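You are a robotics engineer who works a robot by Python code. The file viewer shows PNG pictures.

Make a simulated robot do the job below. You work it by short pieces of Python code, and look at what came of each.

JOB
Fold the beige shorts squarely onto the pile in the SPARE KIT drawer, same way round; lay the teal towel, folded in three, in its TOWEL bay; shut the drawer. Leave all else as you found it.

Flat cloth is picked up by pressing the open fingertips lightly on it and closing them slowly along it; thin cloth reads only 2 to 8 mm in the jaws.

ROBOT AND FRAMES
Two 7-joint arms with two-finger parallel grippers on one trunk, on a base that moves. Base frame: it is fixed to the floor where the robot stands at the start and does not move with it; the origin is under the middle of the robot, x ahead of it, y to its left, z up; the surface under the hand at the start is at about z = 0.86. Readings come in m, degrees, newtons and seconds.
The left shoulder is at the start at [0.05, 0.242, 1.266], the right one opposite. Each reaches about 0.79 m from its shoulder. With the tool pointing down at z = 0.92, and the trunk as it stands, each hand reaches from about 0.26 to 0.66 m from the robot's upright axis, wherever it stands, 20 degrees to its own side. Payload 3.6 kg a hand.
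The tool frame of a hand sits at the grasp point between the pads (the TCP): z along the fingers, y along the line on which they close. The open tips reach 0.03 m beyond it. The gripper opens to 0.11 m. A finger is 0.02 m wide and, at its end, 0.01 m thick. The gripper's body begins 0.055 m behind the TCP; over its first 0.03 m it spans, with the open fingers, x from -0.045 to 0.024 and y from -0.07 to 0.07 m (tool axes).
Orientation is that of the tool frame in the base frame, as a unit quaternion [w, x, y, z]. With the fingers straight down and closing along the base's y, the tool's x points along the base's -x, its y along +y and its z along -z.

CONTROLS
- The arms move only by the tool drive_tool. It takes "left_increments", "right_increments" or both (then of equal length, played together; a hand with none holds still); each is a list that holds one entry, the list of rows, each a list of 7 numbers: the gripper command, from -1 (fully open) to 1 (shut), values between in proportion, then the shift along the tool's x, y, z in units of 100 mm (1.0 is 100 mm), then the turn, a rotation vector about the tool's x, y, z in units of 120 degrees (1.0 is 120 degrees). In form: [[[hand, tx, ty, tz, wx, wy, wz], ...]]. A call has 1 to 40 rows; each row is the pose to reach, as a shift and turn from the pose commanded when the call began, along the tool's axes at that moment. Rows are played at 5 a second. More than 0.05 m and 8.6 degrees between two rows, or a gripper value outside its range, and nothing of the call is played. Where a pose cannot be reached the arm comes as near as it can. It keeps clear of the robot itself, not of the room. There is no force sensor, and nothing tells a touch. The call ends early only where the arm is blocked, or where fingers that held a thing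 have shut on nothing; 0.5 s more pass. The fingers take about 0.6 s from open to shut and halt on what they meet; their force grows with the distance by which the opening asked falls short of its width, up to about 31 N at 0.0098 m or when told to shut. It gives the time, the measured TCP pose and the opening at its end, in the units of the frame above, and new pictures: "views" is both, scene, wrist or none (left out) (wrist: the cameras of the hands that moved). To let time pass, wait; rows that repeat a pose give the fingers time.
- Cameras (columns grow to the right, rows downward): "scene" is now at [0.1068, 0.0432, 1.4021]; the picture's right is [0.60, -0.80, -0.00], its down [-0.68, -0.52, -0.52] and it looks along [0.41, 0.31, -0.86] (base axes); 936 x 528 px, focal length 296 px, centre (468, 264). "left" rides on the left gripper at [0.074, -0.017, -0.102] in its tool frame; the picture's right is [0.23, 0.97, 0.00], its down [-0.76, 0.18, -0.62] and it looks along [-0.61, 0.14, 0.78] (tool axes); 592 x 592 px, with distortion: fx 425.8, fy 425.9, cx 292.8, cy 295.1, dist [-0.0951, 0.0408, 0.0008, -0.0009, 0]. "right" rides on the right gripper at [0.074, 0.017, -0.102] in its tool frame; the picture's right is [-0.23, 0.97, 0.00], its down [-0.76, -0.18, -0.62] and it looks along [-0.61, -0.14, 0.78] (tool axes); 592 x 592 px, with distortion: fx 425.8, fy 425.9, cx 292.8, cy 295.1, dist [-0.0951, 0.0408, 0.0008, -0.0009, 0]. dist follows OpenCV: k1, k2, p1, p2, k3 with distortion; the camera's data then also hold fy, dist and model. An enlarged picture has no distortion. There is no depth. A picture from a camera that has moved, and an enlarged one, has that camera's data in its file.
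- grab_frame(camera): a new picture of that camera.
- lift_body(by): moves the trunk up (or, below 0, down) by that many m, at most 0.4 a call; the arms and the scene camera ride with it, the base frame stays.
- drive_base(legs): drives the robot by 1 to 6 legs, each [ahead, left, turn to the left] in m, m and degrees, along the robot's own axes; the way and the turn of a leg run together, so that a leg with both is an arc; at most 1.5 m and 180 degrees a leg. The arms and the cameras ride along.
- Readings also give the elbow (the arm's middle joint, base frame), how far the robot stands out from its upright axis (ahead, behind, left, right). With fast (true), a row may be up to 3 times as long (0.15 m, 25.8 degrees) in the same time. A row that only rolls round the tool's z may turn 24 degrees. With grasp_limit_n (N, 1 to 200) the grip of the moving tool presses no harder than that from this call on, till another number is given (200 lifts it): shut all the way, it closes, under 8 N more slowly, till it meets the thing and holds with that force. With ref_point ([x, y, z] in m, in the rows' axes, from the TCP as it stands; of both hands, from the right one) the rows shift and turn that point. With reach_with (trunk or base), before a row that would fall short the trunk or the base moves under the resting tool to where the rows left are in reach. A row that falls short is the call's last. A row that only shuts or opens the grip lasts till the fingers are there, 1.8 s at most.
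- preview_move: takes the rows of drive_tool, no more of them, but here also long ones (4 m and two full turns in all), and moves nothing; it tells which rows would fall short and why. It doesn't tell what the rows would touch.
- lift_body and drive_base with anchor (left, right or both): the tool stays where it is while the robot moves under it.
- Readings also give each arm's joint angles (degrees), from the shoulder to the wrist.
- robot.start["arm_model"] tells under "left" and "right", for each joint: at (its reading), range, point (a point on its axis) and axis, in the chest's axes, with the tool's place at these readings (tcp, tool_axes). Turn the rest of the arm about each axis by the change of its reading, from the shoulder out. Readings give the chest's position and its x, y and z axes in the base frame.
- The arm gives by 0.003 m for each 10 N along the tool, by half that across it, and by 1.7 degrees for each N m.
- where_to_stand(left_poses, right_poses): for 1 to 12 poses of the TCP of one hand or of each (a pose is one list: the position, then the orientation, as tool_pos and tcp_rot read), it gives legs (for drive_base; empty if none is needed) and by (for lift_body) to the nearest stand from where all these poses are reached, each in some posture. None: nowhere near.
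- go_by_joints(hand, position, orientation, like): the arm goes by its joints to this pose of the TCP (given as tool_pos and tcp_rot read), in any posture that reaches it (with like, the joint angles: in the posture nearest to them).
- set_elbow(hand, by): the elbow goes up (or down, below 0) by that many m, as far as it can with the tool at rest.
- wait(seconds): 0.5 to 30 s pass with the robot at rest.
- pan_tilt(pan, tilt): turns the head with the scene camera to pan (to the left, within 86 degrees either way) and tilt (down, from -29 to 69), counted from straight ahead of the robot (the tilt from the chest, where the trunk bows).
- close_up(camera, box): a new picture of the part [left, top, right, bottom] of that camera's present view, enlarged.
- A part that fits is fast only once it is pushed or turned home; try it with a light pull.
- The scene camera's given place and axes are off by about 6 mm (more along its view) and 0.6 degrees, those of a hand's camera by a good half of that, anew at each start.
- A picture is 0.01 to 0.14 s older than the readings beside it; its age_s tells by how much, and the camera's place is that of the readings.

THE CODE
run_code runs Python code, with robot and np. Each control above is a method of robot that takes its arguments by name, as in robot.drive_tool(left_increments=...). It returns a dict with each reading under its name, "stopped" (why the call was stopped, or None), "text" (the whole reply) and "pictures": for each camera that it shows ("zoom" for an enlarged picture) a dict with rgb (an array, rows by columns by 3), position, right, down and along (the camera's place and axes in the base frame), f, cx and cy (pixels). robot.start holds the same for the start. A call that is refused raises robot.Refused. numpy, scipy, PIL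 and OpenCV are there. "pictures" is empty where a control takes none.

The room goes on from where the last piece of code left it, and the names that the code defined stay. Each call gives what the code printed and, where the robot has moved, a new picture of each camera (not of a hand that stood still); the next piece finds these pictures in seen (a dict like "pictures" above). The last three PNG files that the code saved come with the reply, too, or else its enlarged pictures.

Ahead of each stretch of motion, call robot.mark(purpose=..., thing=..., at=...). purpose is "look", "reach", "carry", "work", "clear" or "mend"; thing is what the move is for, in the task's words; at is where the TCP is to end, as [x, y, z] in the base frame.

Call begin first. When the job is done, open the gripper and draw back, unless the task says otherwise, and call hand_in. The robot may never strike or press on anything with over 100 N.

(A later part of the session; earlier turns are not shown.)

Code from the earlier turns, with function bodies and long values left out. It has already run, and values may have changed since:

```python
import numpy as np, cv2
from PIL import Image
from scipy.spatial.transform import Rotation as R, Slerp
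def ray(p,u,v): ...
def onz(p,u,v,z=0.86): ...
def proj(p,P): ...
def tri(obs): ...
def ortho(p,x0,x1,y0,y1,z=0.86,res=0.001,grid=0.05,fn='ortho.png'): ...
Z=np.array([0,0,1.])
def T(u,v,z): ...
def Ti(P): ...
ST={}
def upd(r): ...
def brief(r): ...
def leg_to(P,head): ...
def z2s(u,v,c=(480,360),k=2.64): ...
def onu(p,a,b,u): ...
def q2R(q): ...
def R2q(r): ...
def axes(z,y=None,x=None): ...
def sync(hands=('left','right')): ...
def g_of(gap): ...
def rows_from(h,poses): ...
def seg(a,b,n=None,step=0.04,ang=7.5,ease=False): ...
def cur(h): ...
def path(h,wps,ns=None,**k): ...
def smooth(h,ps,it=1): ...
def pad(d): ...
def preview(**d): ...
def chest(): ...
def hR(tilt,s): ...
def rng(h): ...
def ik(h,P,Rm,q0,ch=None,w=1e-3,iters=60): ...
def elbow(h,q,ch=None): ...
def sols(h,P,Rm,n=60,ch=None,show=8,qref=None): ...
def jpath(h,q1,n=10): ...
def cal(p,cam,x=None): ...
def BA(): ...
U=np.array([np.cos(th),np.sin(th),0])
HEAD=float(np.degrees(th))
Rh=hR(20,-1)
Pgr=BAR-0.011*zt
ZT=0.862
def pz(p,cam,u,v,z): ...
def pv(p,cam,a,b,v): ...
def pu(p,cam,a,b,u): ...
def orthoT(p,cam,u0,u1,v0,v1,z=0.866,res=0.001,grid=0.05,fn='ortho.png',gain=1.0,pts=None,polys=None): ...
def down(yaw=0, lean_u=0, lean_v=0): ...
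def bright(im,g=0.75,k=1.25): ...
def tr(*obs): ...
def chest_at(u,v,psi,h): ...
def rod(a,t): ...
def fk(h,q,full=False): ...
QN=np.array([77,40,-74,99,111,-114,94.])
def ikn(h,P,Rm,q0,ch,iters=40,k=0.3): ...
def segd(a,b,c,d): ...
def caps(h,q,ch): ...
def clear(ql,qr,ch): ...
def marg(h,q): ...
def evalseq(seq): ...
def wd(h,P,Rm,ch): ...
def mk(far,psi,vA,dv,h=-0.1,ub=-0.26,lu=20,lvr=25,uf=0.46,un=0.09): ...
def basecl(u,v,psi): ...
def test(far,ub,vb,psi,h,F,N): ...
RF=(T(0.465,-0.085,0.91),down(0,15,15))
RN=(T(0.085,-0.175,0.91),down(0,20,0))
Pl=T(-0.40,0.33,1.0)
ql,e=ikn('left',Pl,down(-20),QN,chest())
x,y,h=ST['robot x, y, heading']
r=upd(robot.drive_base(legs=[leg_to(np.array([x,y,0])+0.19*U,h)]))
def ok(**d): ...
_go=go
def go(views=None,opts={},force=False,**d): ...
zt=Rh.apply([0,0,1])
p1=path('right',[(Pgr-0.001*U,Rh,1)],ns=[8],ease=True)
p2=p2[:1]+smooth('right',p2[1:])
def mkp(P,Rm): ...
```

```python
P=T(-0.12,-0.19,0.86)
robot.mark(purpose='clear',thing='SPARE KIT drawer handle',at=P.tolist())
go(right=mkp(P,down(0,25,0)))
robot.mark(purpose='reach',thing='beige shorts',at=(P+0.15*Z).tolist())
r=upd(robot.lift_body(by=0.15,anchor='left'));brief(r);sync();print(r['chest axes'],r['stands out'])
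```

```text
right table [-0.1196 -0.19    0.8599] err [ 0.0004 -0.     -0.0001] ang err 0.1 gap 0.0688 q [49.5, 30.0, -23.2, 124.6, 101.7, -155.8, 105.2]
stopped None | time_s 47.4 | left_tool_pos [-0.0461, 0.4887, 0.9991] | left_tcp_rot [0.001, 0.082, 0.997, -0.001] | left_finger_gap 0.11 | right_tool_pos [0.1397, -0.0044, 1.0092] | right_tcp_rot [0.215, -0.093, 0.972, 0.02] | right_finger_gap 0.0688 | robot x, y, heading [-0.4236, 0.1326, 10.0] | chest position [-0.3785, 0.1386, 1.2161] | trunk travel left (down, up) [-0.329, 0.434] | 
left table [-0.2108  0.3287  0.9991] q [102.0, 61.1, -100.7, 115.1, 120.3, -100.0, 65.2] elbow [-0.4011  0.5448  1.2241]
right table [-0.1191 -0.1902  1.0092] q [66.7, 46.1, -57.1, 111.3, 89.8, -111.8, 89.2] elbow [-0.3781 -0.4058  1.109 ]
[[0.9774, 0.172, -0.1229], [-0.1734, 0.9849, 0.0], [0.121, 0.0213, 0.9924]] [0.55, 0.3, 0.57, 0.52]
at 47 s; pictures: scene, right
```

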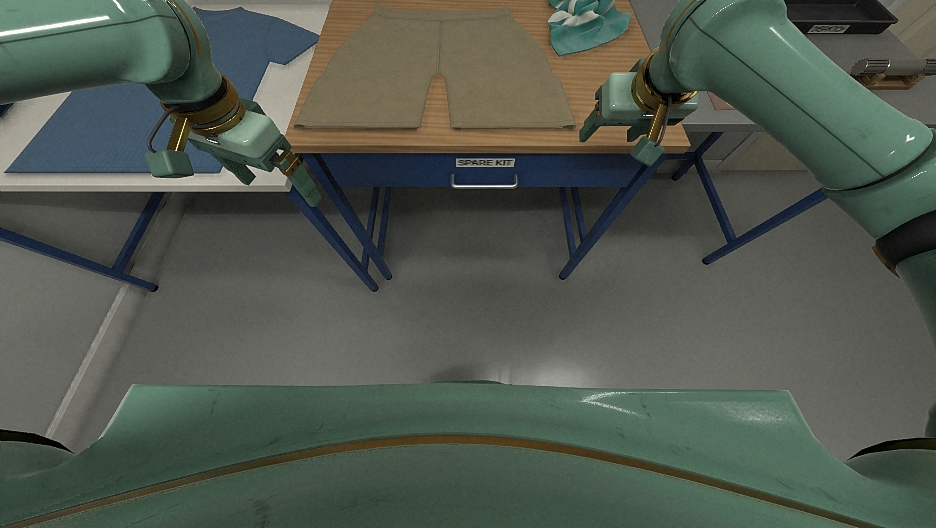

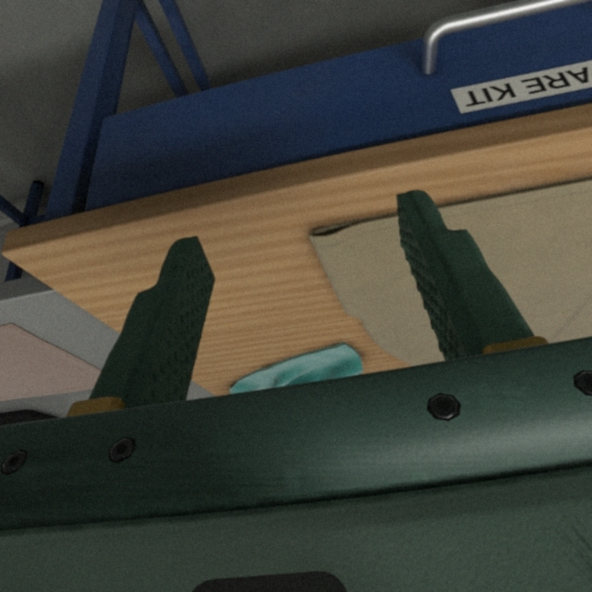

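```python
def chest_at(u,v,psi,h):
    a=np.radians(HEAD+psi)
    x=np.interp(h,[-0.2,-0.05,0],[0.1025,0.0455,0.0305]);pit=np.radians(np.interp(h,[-0.2,-0.05,0],[16.0,7.06,4.9]))
    Rz=R.from_rotvec(a*Z).as_matrix();Ry=R.from_rotvec([0,pit,0]).as_matrix()
    return T(u,v,1.267+h)+Rz@np.array([x,0,0]),Rz@Ry
def base(): 
    x,y,h=ST['robot x, y, heading'];b=Ti([x,y,0]);return np.array([b[0],b[1],h-HEAD])
def drive(u,v,psi,**k):
    r=upd(robot.drive_base(legs=[leg_to(T(u,v,0),HEAD+psi)],**k));brief(r);sync();print('base',base());return r
GF=(T(0.465,0.33,0.89),down(0,18,0));GN=(T(0.085,0.42,0.89),down(0,0,0))
print(test('right',-0.24,0.18,30,-0.05,GF,GN),basecl(-0.24,0.18,30),test('right',-0.24,-0.18,30,-0.05,RF,RN),basecl(-0.24,-0.18,30))
robot.mark(purpose='reach',thing='beige shorts',at=T(0.085,0.42,0.892).tolist())
upd(robot.pan_tilt(pan=-30,tilt=52))
r=drive(-0.24,0.18,30)
```

```text
(np.float64(33.2820524862135), np.float64(0.18625974466457412), np.float64(0.1639908829355492), np.float64(0.5898802949327759)) 0.09992478711236227 (np.float64(10.508083559815924), np.float64(0.08543316699735434), np.float64(0.028141819797922685), np.float64(0.5452384362804064)) 0.049751538764605516
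stopped None | time_s 54.3 | left_tool_pos [0.1021, 0.832, 0.9993] | left_tcp_rot [0.001, -0.18, 0.984, -0.001] | left_finger_gap 0.11 | right_tool_pos [0.5099, 0.4981, 1.0092] | right_tcp_rot [0.202, -0.341, 0.915, 0.074] | right_finger_gap 0.0688 | robot x, y, heading [-0.0462, 0.3295, 40.1] | chest position [-0.01, 0.3628, 1.2159] | trunk travel left (down, up) [-0.329, 0.434] | 
left table [-0.0019  0.6388  0.9993] q [102.1, 61.2, -100.7, 115.2, 120.4, -100.1, 65.3] elbow [-0.2758  0.7297  1.2241]
right table [0.3374 0.2354 1.0092] q [66.7, 46.2, -57.1, 111.4, 89.9, -111.8, 89.3] elbow [ 0.2211 -0.0816  1.1101]
base [-0.2402  0.1722 29.4791]
at 54 s; pictures: scene, right, left
```

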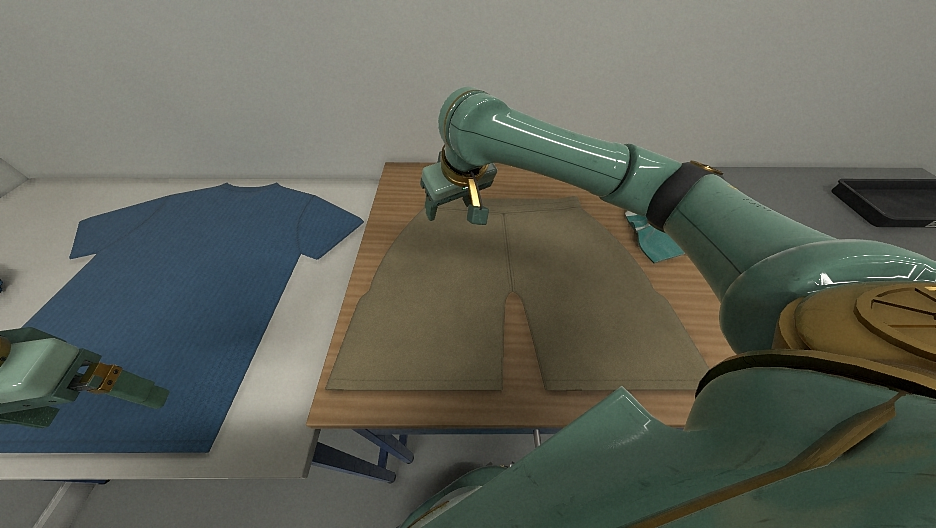

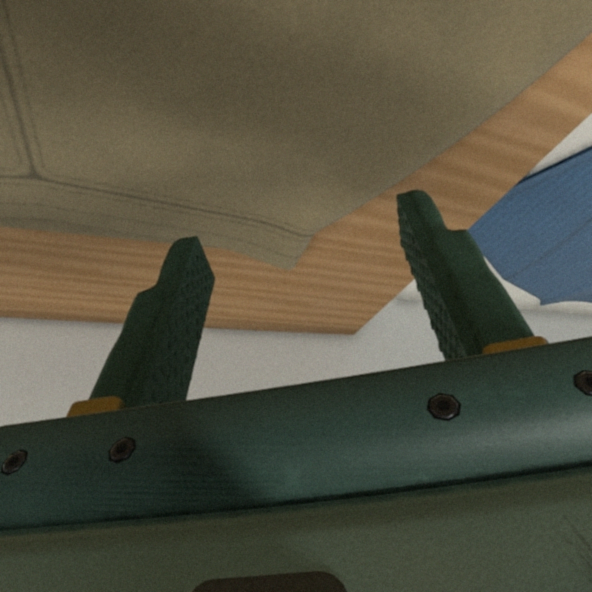

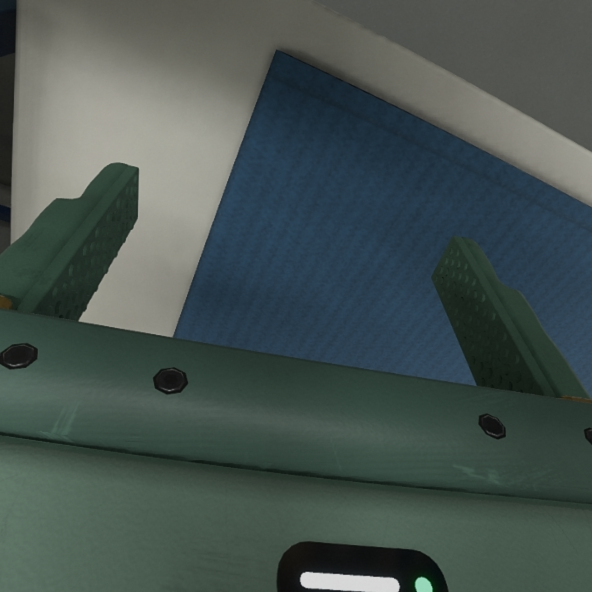

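```python
S8=seen['scene'];R8=seen['right']
Z8=robot.close_up(camera='scene',box=[290,150,740,440])['pictures']['zoom']
orthoT(Z8,'scene',-0.02,0.62,-0.25,0.5,z=0.868,fn='a.png',gain=1.3)
orthoT(R8,'right',0.2,0.75,0.0,0.5,z=0.868,res=0.0008,fn='b.png',gain=1.3)
print(tr(('scene',S8,385,162),('right',R8,356,333)),tr(('scene',S8,505,212),('right',R8,37,178)))
print(pz(S8,'scene',306,424,ZT),pz(S8,'scene',327,388,0.87),pz(S8,'scene',514,292,0.867))
```

```text
(array([0.6899, 0.4499, 0.8692]), array([0.0016, 0.0016])) (array([0.5151, 0.1036, 0.8302]), array([0.0019, 0.0019]))
[-0.0007  0.4507  0.862 ] [0.0493 0.4309 0.87  ] [0.2356 0.112  0.867 ]
at 54 s; pictures: a.png, b.png
```

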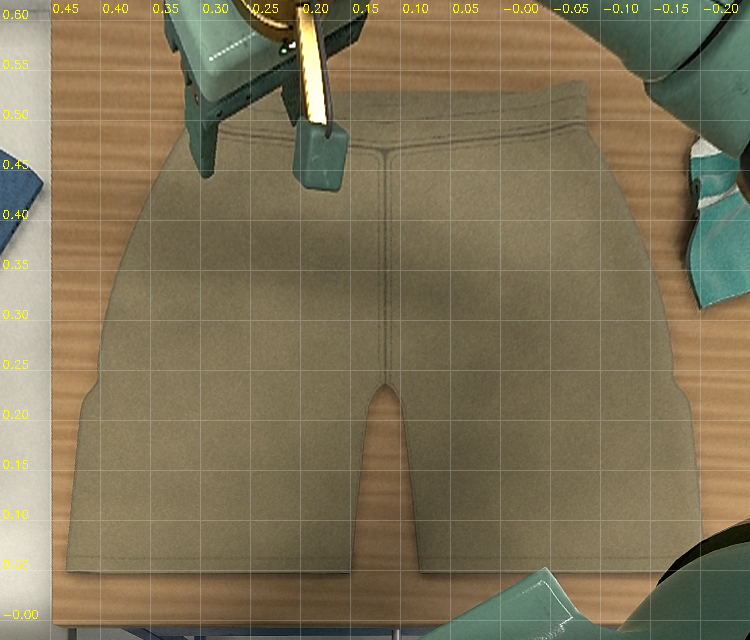

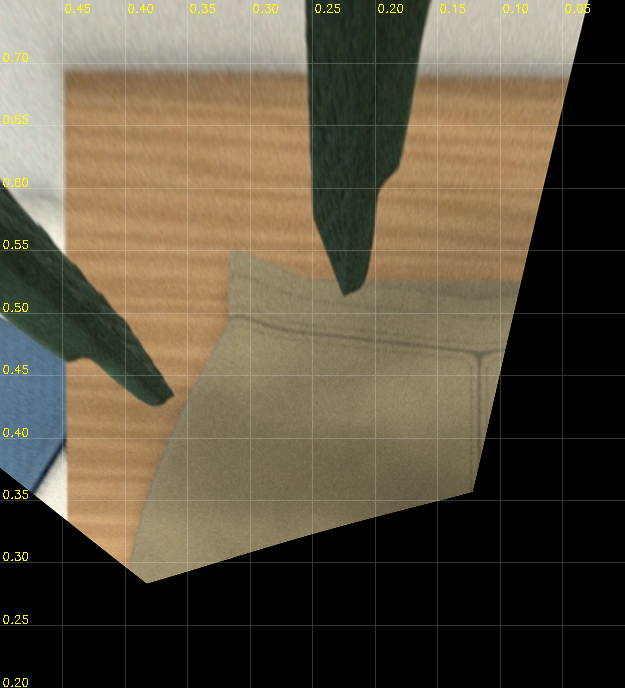

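```python
def tip(u,v,z,Rm,gap):
    return (T(u,v,z)-0.03*Rm.apply([0,0,1]),Rm,g_of(gap) if gap is not None and gap>0 else 1.0)
def tipnow(h):
    return Ti(np.array(ST[h+'_tool_pos'])+0.03*q2R(ST[h+'_tcp_rot']).apply([0,0,1]))
RN0=down(0,0,0);RF0=down(0,20,0)
pl=smooth('left',path('left',[tip(0.08,0.42,0.93,RN0,0.058),tip(0.08,0.409,0.885,RN0,0.056)],ns=[8,2]))
pr=smooth('right',path('right',[tip(0.46,0.315,0.93,RF0,0.062),tip(0.468,0.314,0.888,RF0,0.06)],ns=[8,2]))
robot.mark(purpose='reach',thing='beige shorts',at=T(0.08,0.409,0.892).tolist())
go(left=pl,right=pr);print(tipnow('left'),tipnow('right'))
```

```text
left table [0.0804 0.408  0.9152] err [ 0.0004 -0.001   0.0002] ang err 0.2 gap 0.055 q [91.8, 20.6, -104.5, 109.1, 106.6, -91.0, 87.9]
right table [0.4567 0.3136 0.9178] err [-0.0011 -0.0004  0.0016] ang err 0.2 gap 0.0613 q [73.4, 16.5, -61.2, 51.3, 71.5, -96.8, 88.5]
[0.0805 0.408  0.8852] [0.4669 0.3137 0.8896]
at 58 s; pictures: scene, right, left
```

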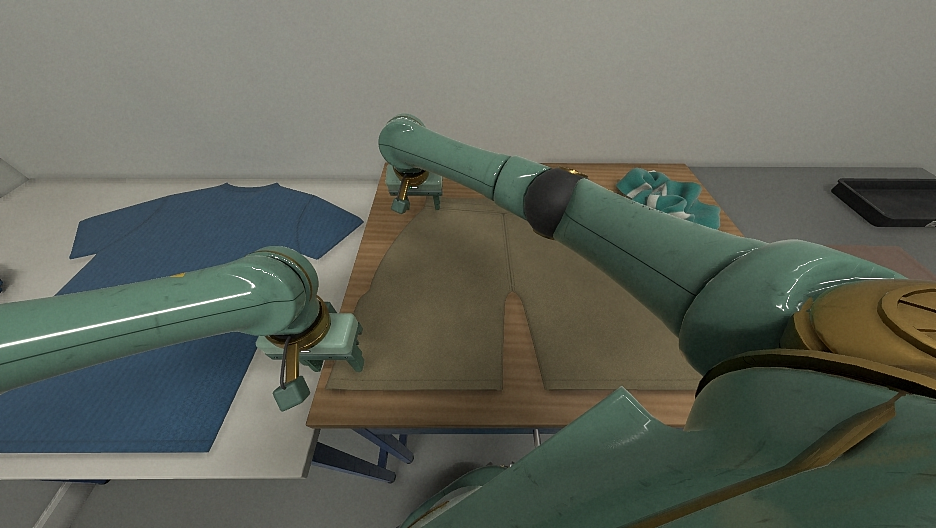

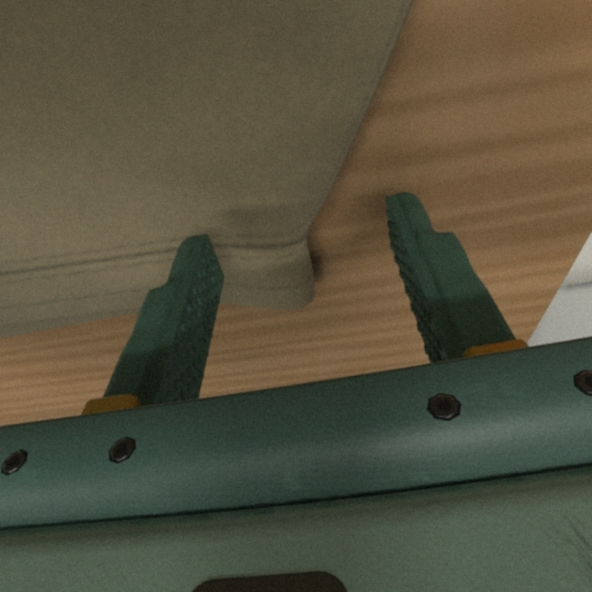

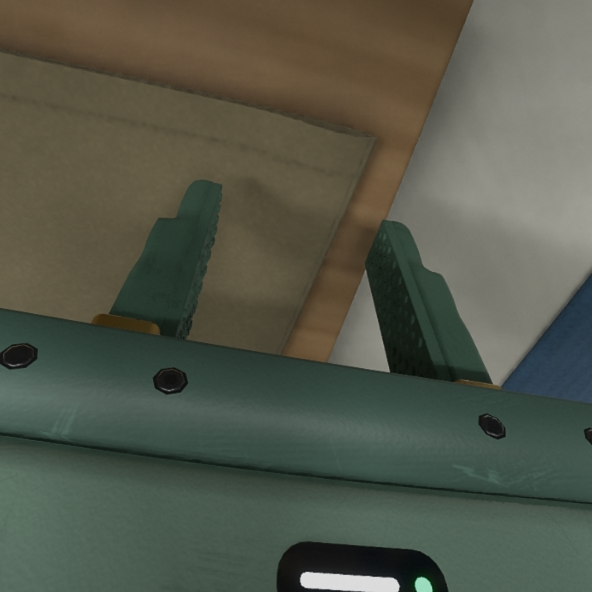

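```python
def overlay(h,dz=None,fn=None,pic=None,extra=None):
    p=cal(pic or seen[h],h);im=bright(p['rgb'],0.8,1.15).copy()
    P=np.array(ST[h+'_tool_pos']);Rm=q2R(ST[h+'_tcp_rot']);g=ST[h+'_finger_gap']
    for s in(1,-1):
        c=np.array([[0.01,s*g/2,0.03],[-0.01,s*g/2,0.03],[-0.01,s*(g/2+0.01),0.03],[0.01,s*(g/2+0.01),0.03]])
        W=P+Rm.apply(c)
        cv2.polylines(im,[proj(p,W).round().astype(np.int32)],True,(255,255,0),1)
        if dz is not None:
            W2=W+dz if np.ndim(dz) else W-Z*(W[:,2].mean()-dz)
            cv2.polylines(im,[proj(p,W2).round().astype(np.int32)],True,(255,0,0),1)
    for X in (extra or []): cv2.circle(im,tuple(int(a) for a in proj(p,X)[0].round()),3,(0,255,255),1)
    Image.fromarray(im).save(fn or h+'.png')
overlay('left',0.864);overlay('right',0.864)
L9=seen['left'];R9=seen['right']
print(pz(L9,'left',376,138,0.872),pz(L9,'left',282,354,0.868),pz(L9,'left',328,361,0.862),pz(L9,'left',472,2,0.862))
```

```text
[0.0454 0.4308 0.872 ] [0.1607 0.4227 0.868 ] [0.1667 0.4491 0.862 ] [0.0001 0.4484 0.862 ]
at 58 s; pictures: left.png, right.png
```

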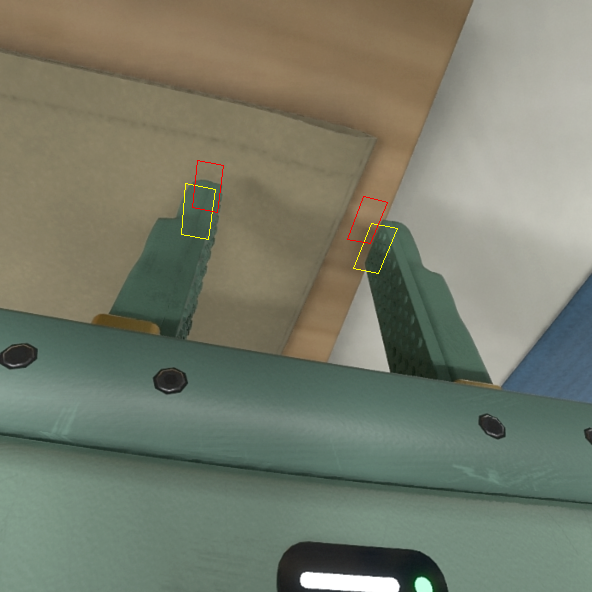

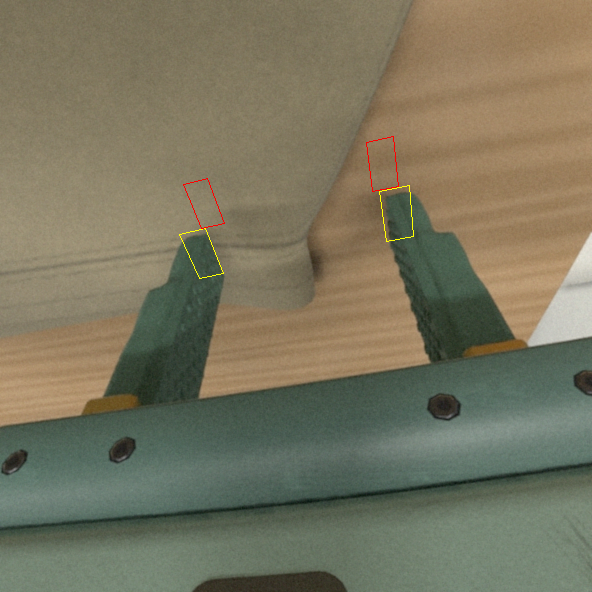

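```python
pl=path('left',[tip(0.08,0.408,0.8615,RN0,0.056)],ns=[3],ease=True)
pr=path('right',[tip(0.472,0.311,0.863,RF0,0.06)],ns=[3],ease=True)
go(left=pl,right=pr);print(tipnow('left'),tipnow('right'))
```

```text
left table [0.08   0.4075 0.8935] err [ 0.     -0.0005  0.002 ] ang err 0.3 gap 0.0548 q [88.9, 20.1, -105.4, 107.3, 103.2, -89.3, 86.8]
right table [0.4595 0.312  0.8978] err [-0.0022  0.001   0.0066] ang err 0.3 gap 0.0612 q [72.5, 15.0, -61.7, 47.1, 69.0, -92.4, 85.4]
[0.0801 0.4074 0.8635] [0.4699 0.312  0.8697]
at 59 s; pictures: scene, right, left
```

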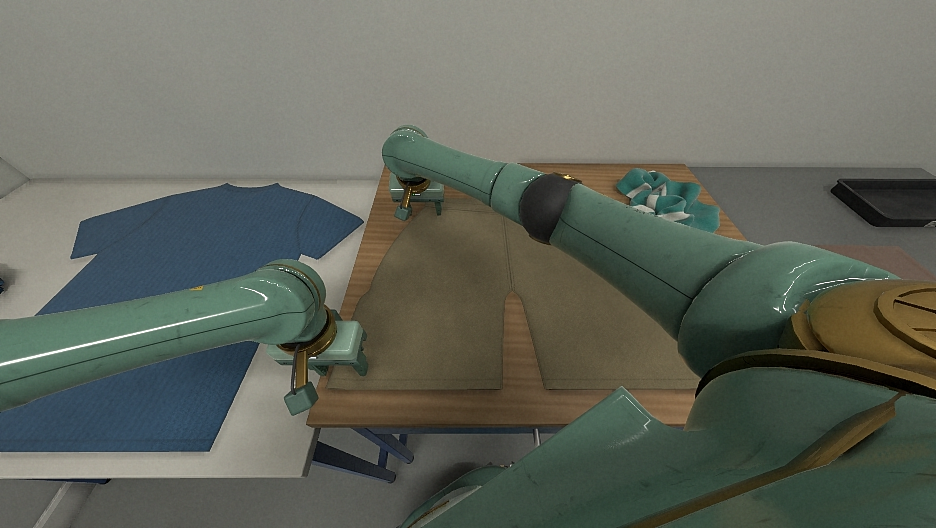

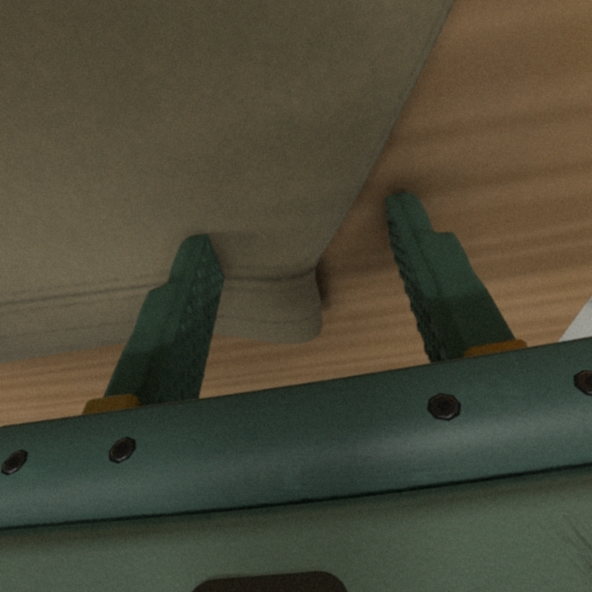

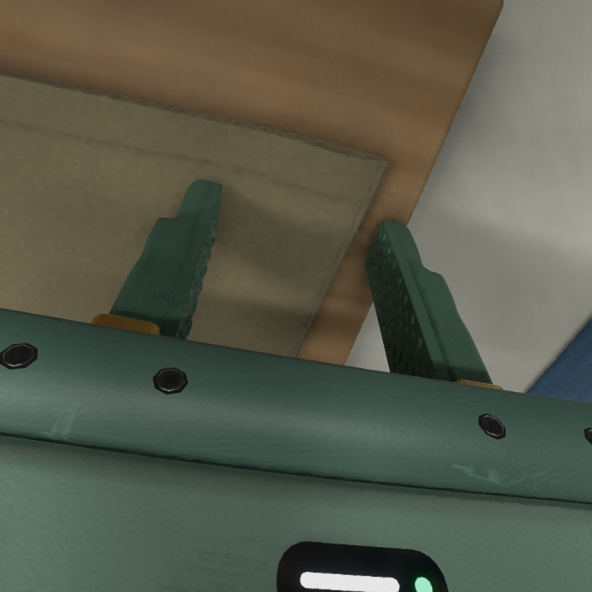

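```python
def pinch(h,u,v,z,Rm,g0,d,n=7,g1=0.014,gend=0.008):
    # d: unit (du,dv) toward the finger that is to stay put (or zero)
    out=[]
    for i in range(1,n+1):
        g=g0+(g1-g0)*i/n;s=(g0-g)/2
        out.append(tip(u+d[0]*s,v+d[1]*s,z,Rm,g))
    s=(g0-gend)/2
    out.append(tip(u+d[0]*s,v+d[1]*s,z,Rm,None));out.append(out[-1])
    return out
go(left=pinch('left',0.08,0.408,0.8605,RN0,0.056,(0,-1)),right=pinch('right',0.472,0.311,0.8645,RF0,0.06,(0,-1)));print(tipnow('left'),tipnow('right'))
```

```text
left table [0.0803 0.3836 0.8937] err [ 0.0003 -0.0004  0.0032] ang err 0.5 gap 0.004 q [89.1, 16.4, -105.8, 107.1, 102.9, -89.6, 90.6]
right table [0.4593 0.2871 0.8981] err [-0.0024  0.0021  0.0054] ang err 0.4 gap 0.0056 q [70.2, 20.5, -60.7, 54.9, 70.4, -94.7, 87.1]
[0.0806 0.3837 0.8637] [0.4696 0.2873 0.8699]
at 61 s; pictures: scene, right, left
```

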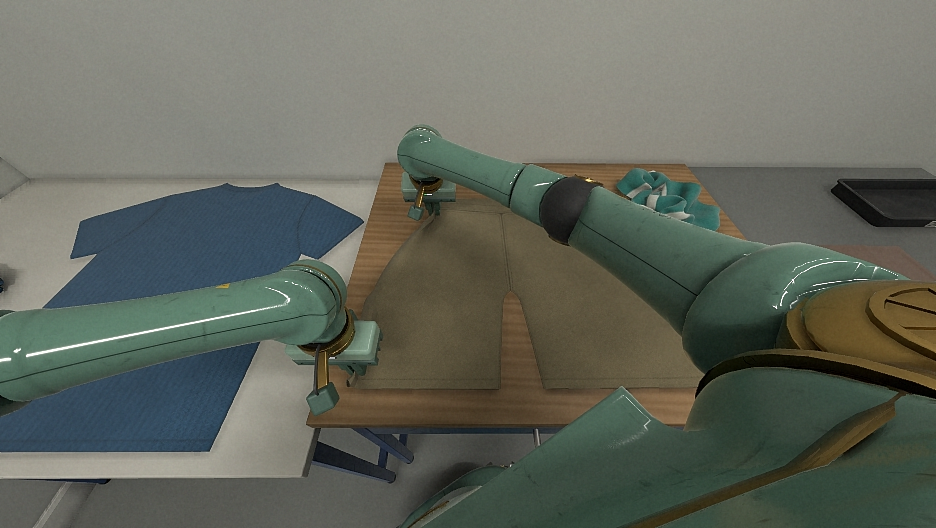

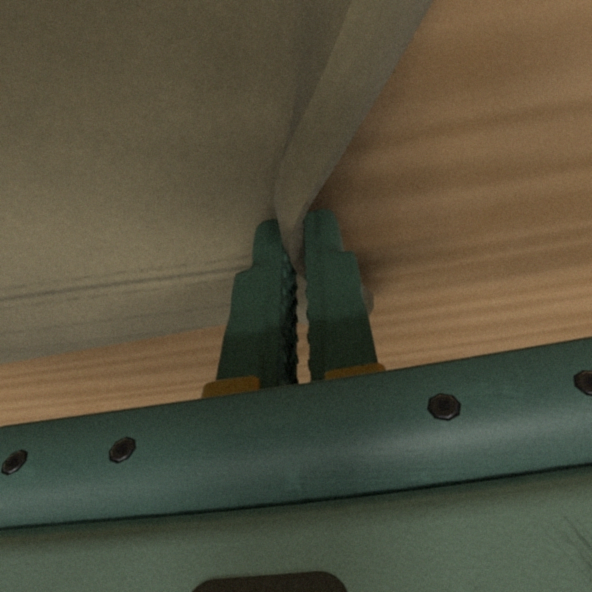

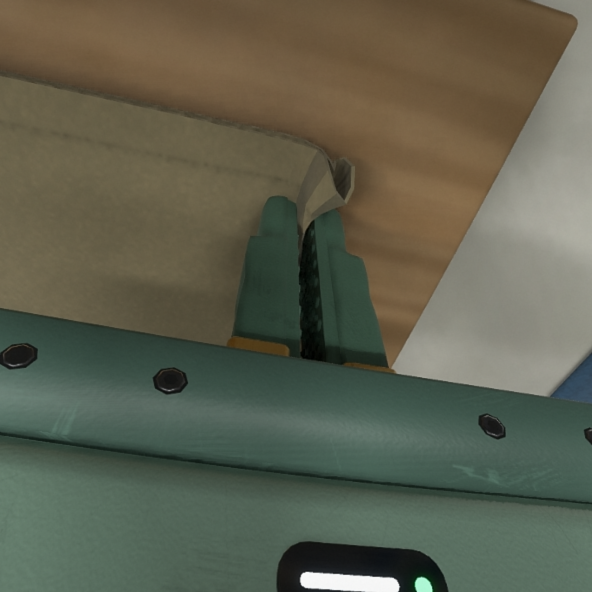

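```python
VC=0.1155
def arc(u,r,a0,a1,n,Rm0,Rm1=None,z0=0.865,k=1.0):
    out=[];Rm1=Rm1 or Rm0
    for i in range(1,n+1):
        s=i/n;a=np.radians(a0+(a1-a0)*s)
        out.append(tip(u,VC+r*np.cos(a),z0+k*r*np.sin(a),Rm0*R.from_rotvec((Rm0.inv()*Rm1).as_rotvec()*s),None))
    return out
pl=arc(0.08,0.264,0,41,9,RN0,down(0,5,0),k=0.96)
pr=arc(0.47,0.169,0,29,9,RF0,z0=0.868,k=0.97)
robot.mark(purpose='work',thing='beige shorts',at=T(0.08,-0.14,0.905).tolist())
go(left=pl,right=pr,views=None);print(tipnow('left'),tipnow('right'))
```

```text
left table [0.0775 0.3138 1.0618] err [ 0.0001 -0.001   0.0006] ang err 0.2 gap 0.0035 q [111.7, 8.2, -95.7, 113.5, 126.1, -95.5, 103.7]
right table [0.459  0.2625 0.9766] err [-0.0007 -0.0008  0.0009] ang err 0.5 gap 0.0035 q [74.8, 27.4, -58.6, 67.0, 81.7, -109.8, 94.8]
[0.0801 0.3138 1.0319] [0.4691 0.2625 0.9483]
at 63 s; pictures: scene, right, left
```

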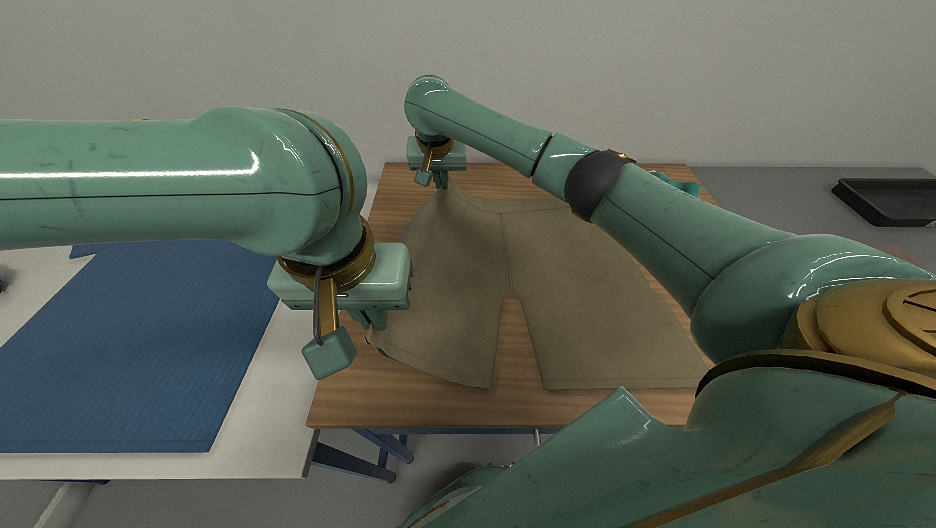

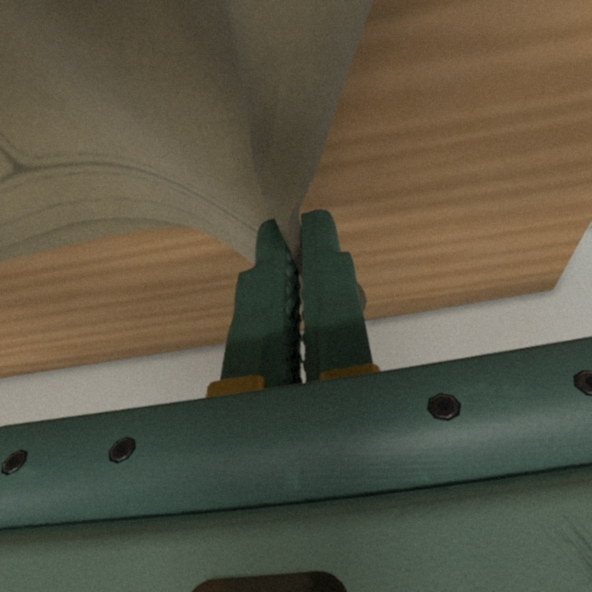

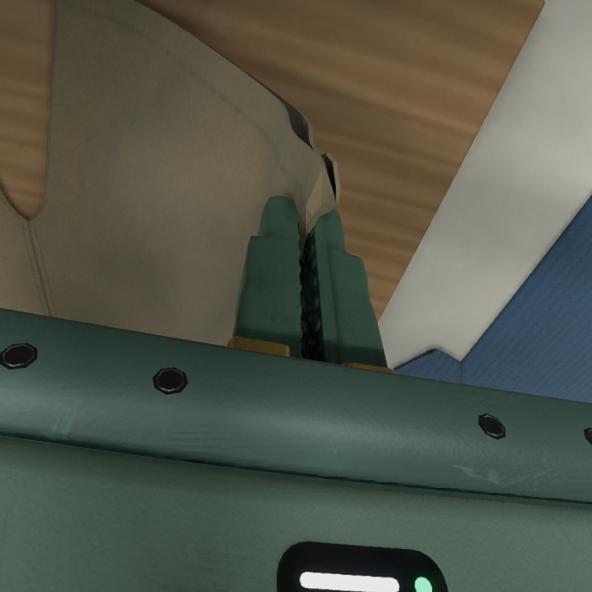

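```python
b=base()
r=drive(b[0],b[1]-0.275,b[2]);print(tipnow('left'),tipnow('right'))
```

```text
stopped None | time_s 65.6 | left_tool_pos [0.2887, 0.2612, 1.0608] | left_tcp_rot [0.042, -0.094, 0.995, 0.003] | left_finger_gap 0.0035 | right_tool_pos [0.6726, 0.283, 0.976] | right_tcp_rot [0.171, -0.095, 0.981, 0.016] | right_finger_gap 0.0035 | robot x, y, heading [0.0011, 0.0651, 40.2] | chest position [0.0389, 0.0945, 1.2157] | trunk travel left (down, up) [-0.329, 0.434] | 
left table [0.0763 0.0434 1.0608] q [111.6, 8.3, -95.8, 113.4, 126.1, -95.5, 103.6] elbow [-0.0476  0.3086  1.2901]
right table [ 0.4577 -0.006   0.976 ] q [74.7, 27.4, -58.6, 67.0, 81.6, -109.7, 94.8] elbow [ 0.2329 -0.2468  1.1181]
base [-0.2425 -0.0964 29.5791]
[0.0789 0.0433 1.0309] [ 0.4678 -0.0059  0.9478]
at 66 s; pictures: scene, right, left
```

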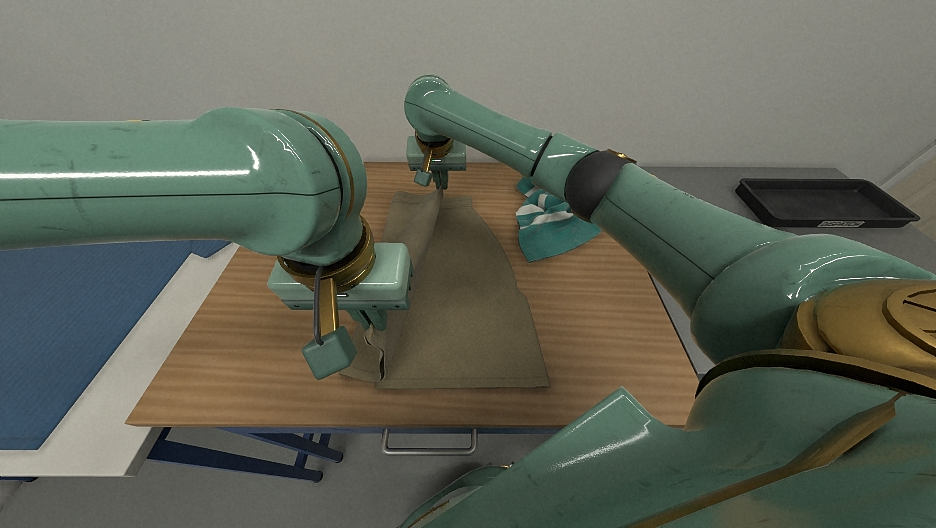

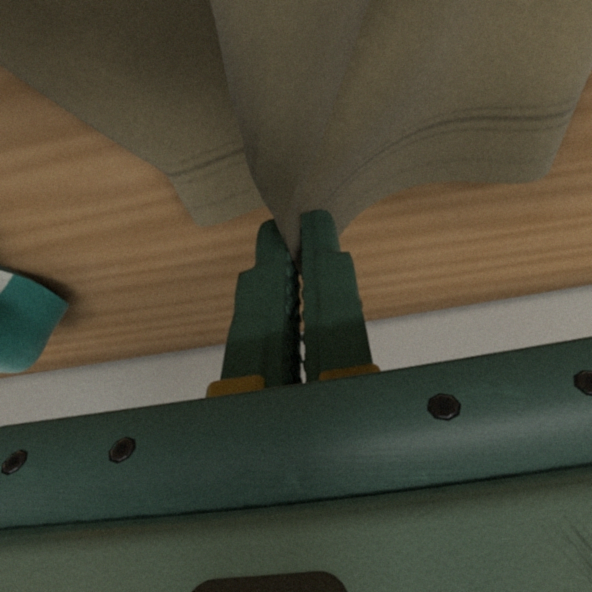

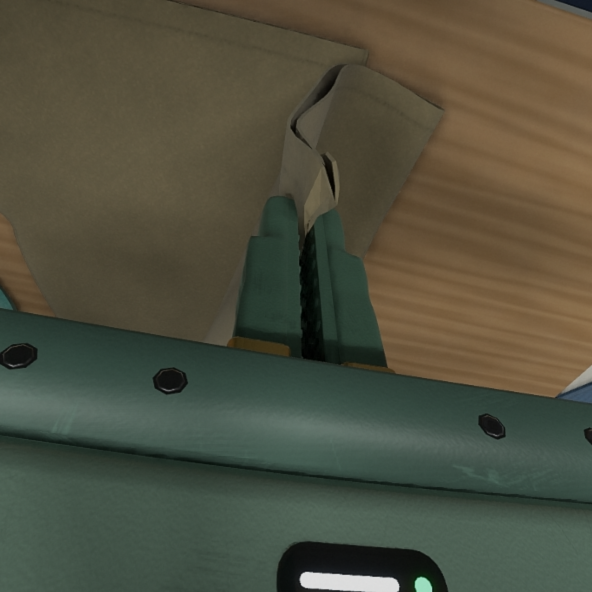

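```python
orthoT(seen['scene'],'scene',-0.02,0.62,-0.3,0.35,z=0.868,fn='a.png',gain=1.3)
RN1=down(0,12,0);RF1=down(0,15,15)
def fin():
    pl=smooth('left',path('left',[tip(0.08,-0.07,0.99,down(0,8,0),None),tip(0.08,-0.125,0.925,RN1,None),tip(0.08,-0.142,0.882,RN1,None)],ns=[5,4,3]))
    pr=path('right',[tip(0.47,-0.046,0.885,RF1,None)],ns=[12])
    return pl,pr
pl,pr=fin()
print(ok(left=pl+[tip(0.08,-0.19,0.89,RN1,None)],right=pr))
```

```text
left hand would fall short: row 5, 6, 7, 8, 9, 10, 11, 12, 13 (row 5: the arm would meet the robot's body; short by 0.004 m and 0.0 degrees; no clear posture reaches the last pose from here; it does with the base -0.071 m ahead and -0.071 to the left; it does with the tool turned by [-14.0, -3.0, -3.0] degrees about the base axes; with reach_with the robot looks for a place from which the rows are in reach)
False
at 67 s; pictures: scene, a.png
```

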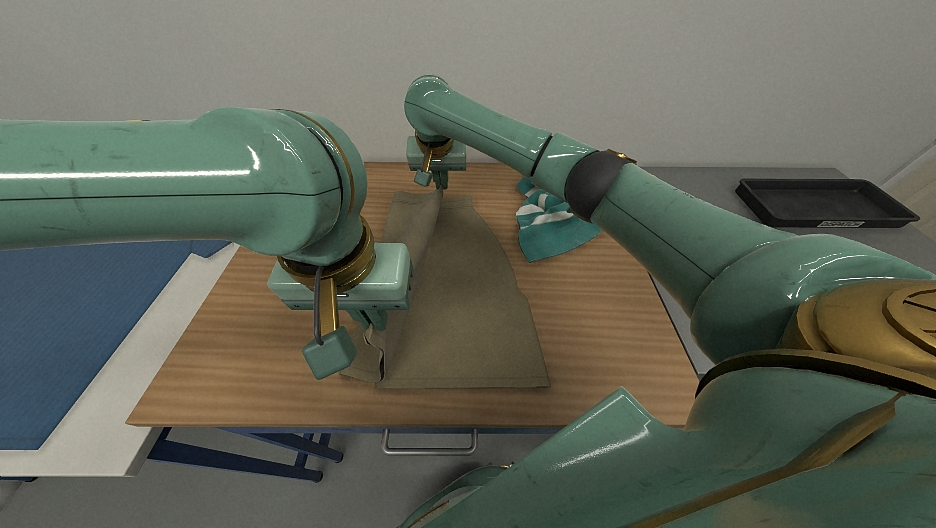

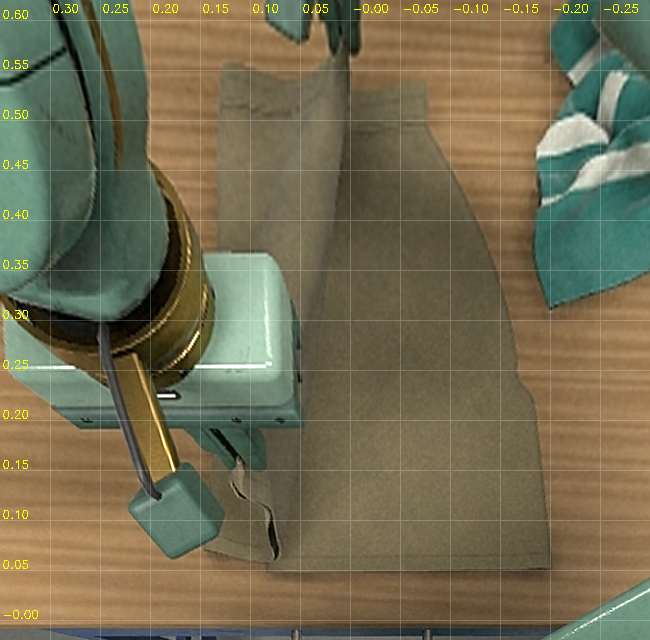

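```python
b=base()
r=drive(b[0],-0.19,b[2],anchor='right');print(tipnow('left'),tipnow('right'))
RN1=down(0,0,0)
def fin():
    pl=smooth('left',path('left',[tip(0.08,-0.10,0.975,down(0,2,0),None),tip(0.08,-0.135,0.915,RN1,None),tip(0.08,-0.142,0.882,RN1,None)],ns=[3,3,3]))
    pr=path('right',[tip(0.47,-0.038,0.915,down(0,17,9),None),tip(0.47,-0.046,0.885,RF1,None)],ns=[5,4])
    return pl,pr
pl,pr=fin()
print(ok(left=pl,right=pr),ok(left=pl+[tip(0.08,-0.19,0.89,down(0,0,-10),None)],right=pr))
```

```text
stopped None | time_s 69.5 | left_tool_pos [0.3054, 0.1681, 1.0609] | left_tcp_rot [0.042, -0.094, 0.995, 0.003] | left_finger_gap 0.0035 | right_tool_pos [0.672, 0.2823, 0.9763] | right_tcp_rot [0.171, -0.095, 0.981, 0.016] | right_finger_gap 0.0035 | robot x, y, heading [0.0241, -0.0281, 40.2] | chest position [0.0554, 0.0015, 1.2158] | trunk travel left (down, up) [-0.329, 0.434] | 
left table [ 0.0756 -0.0512  1.0609] q [111.6, 8.3, -95.8, 113.4, 126.1, -95.5, 103.6] elbow [-0.048   0.215   1.2901]
right table [ 0.457  -0.0066  0.9763] q [82.1, 7.5, -60.4, 38.9, 73.9, -100.3, 86.5] elbow [ 0.2092 -0.232   1.1468]
base [-0.237  -0.1922 29.5791]
[ 0.0781 -0.0513  1.031 ] [ 0.4671 -0.0065  0.9481]
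True True
at 70 s; pictures: scene, left
```

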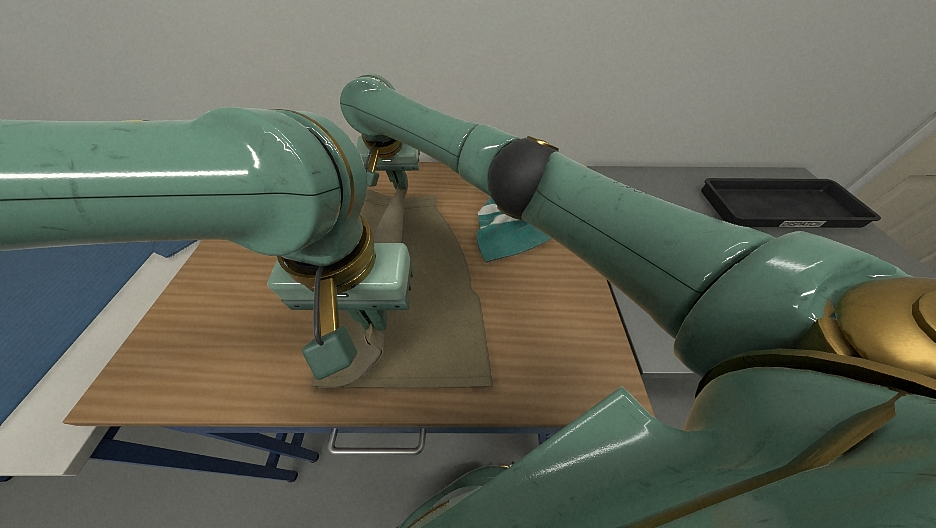

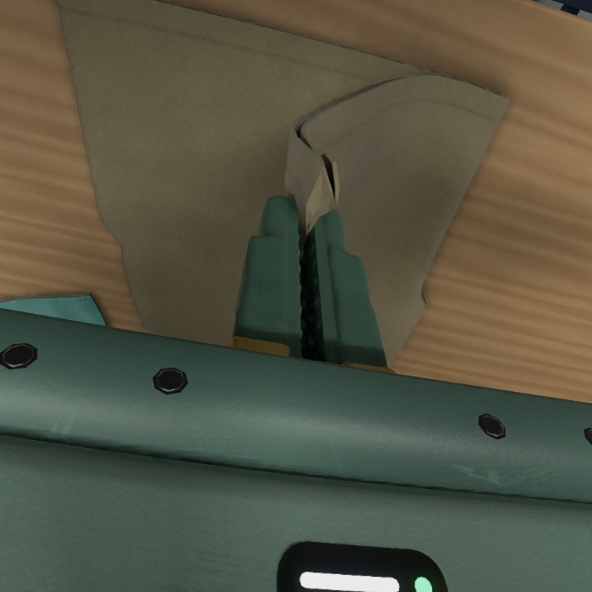

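```python
pl=smooth('left',path('left',[tip(0.08,-0.10,0.975,down(0,2,0),None),tip(0.08,-0.138,0.915,RN1,None),tip(0.08,-0.148,0.882,RN1,None)],ns=[3,3,3]))
pr=path('right',[tip(0.47,-0.036,0.915,down(0,17,9),None),tip(0.47,-0.044,0.885,RF1,None)],ns=[5,4])
go(left=pl,right=pr);print(tipnow('left'),tipnow('right'))
```

```text
left table [ 0.0798 -0.1484  0.9122] err [-0.0002 -0.0004  0.0002] ang err 0.3 gap 0.0036 q [93.5, -12.1, -107.4, 96.1, 110.0, -87.8, 105.8]
right table [ 0.4628 -0.0525  0.913 ] err [ 0.0003 -0.001  -0.0001] ang err 0.3 gap 0.0035 q [69.6, 21.6, -53.6, 53.7, 77.1, -86.2, 77.7]
[ 0.0799 -0.1484  0.8822] [ 0.4704 -0.0449  0.885 ]
at 72 s; pictures: scene, right, left
```

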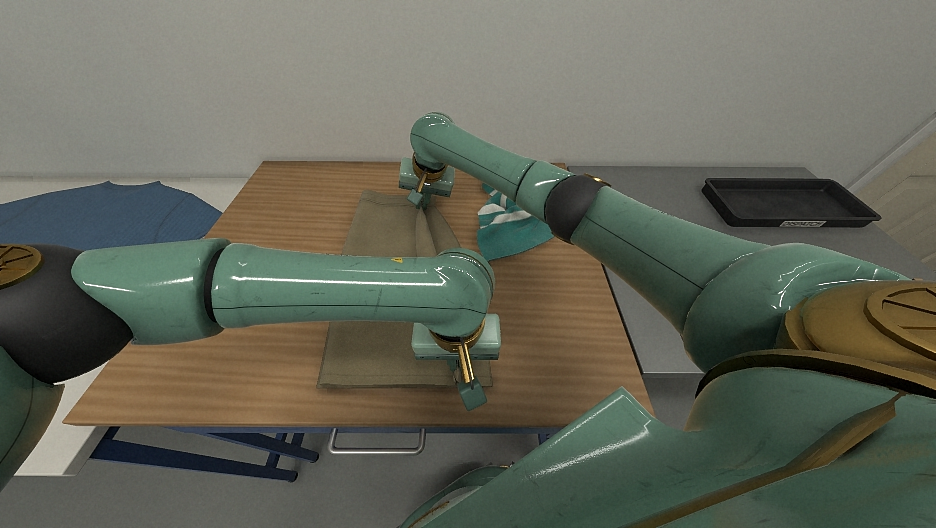

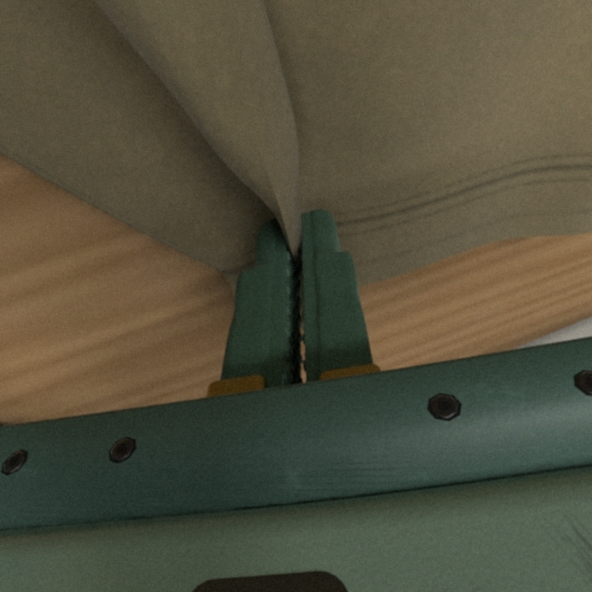

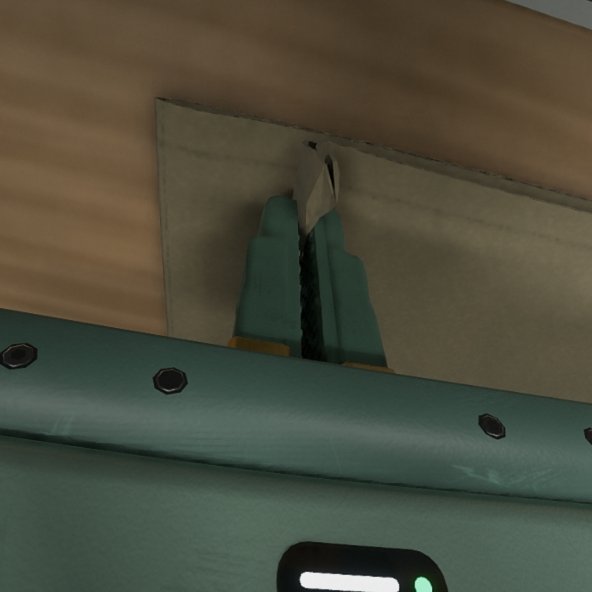

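```python
Za=robot.close_up(camera='scene',box=[330,170,520,270])['pictures']['zoom']
Zb=robot.close_up(camera='scene',box=[300,310,520,420])['pictures']['zoom']
Image.fromarray(bright(Za['rgb'])).save('a.png');Image.fromarray(bright(Zb['rgb'])).save('b.png')
orthoT(seen['scene'],'scene',-0.02,0.62,-0.3,0.35,z=0.872,fn='c.png',gain=1.3);
```

```text
at 72 s; pictures: a.png, b.png, c.png
```

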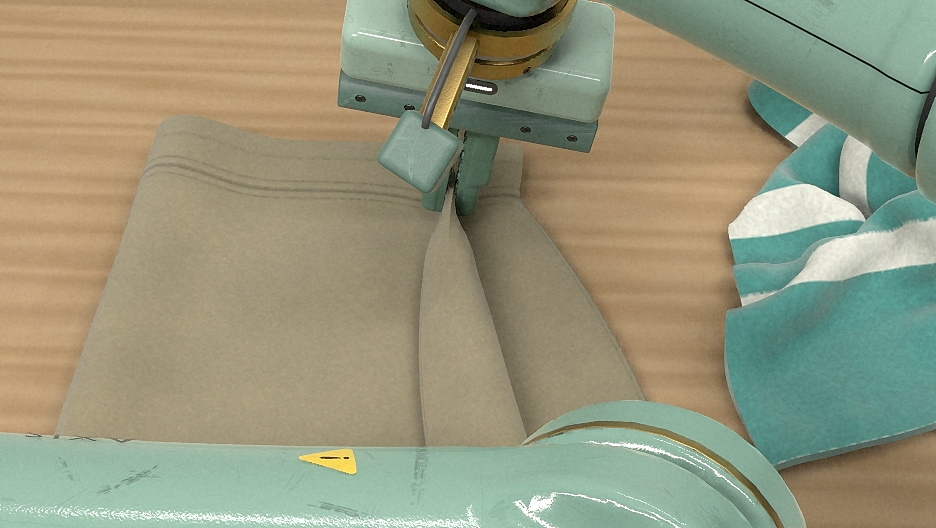

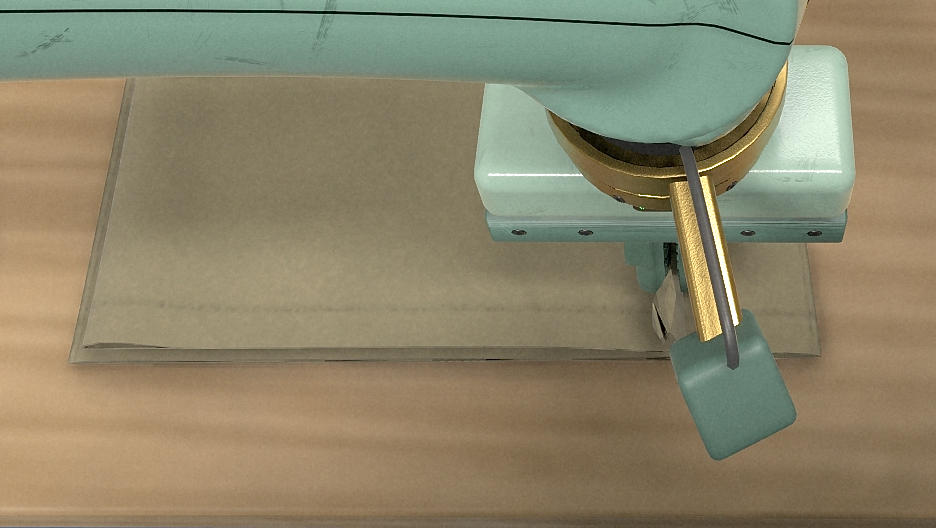

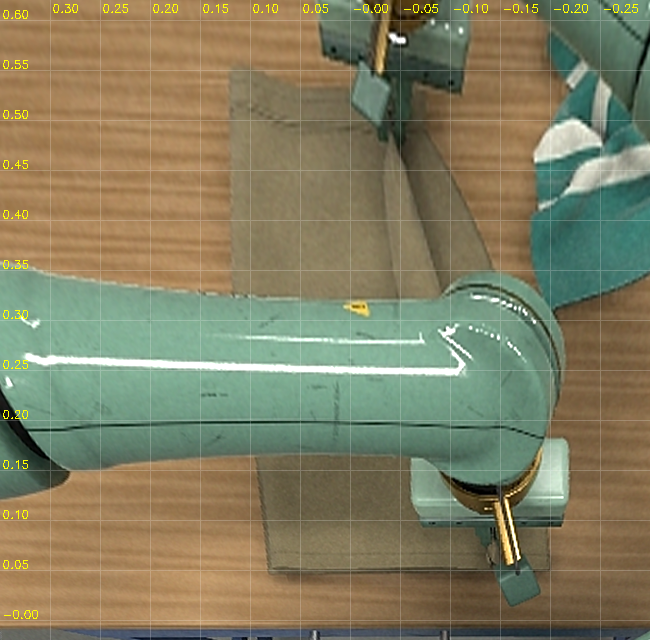

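```python
def unp(u,v,z,Rm,g1,d,n=4,g0=0.004,dz=0.0):
    out=[]
    for i in range(1,n+1):
        g=0.012+(g1-0.012)*i/n;s=(g-g0)/2
        out.append(tip(u+d[0]*s,v+d[1]*s,z+dz*i/n,Rm,g))
    return out
robot.mark(purpose='clear',thing='beige shorts',at=T(0.08,-0.18,0.915).tolist())
go(left=unp(0.08,-0.148,0.882,RN1,0.07,(0,-1),dz=0.003),right=unp(0.47,-0.044,0.885,RF1,0.07,(0,-1),dz=0.01));print(tipnow('left'),tipnow('right'))
```

```text
left table [ 0.0799 -0.1811  0.9152] err [-0.0001 -0.0001  0.0002] ang err 0.3 gap 0.0695 q [93.4, -17.8, -107.1, 91.6, 111.8, -88.5, 107.1]
right table [ 0.4621 -0.0842  0.9232] err [-0.0003  0.0003  0.0001] ang err 0.3 gap 0.0697 q [67.5, 27.7, -52.3, 62.0, 79.7, -89.5, 79.9]
[ 0.08   -0.181   0.8852] [ 0.4697 -0.0766  0.8952]
at 74 s; pictures: scene, right, left
```

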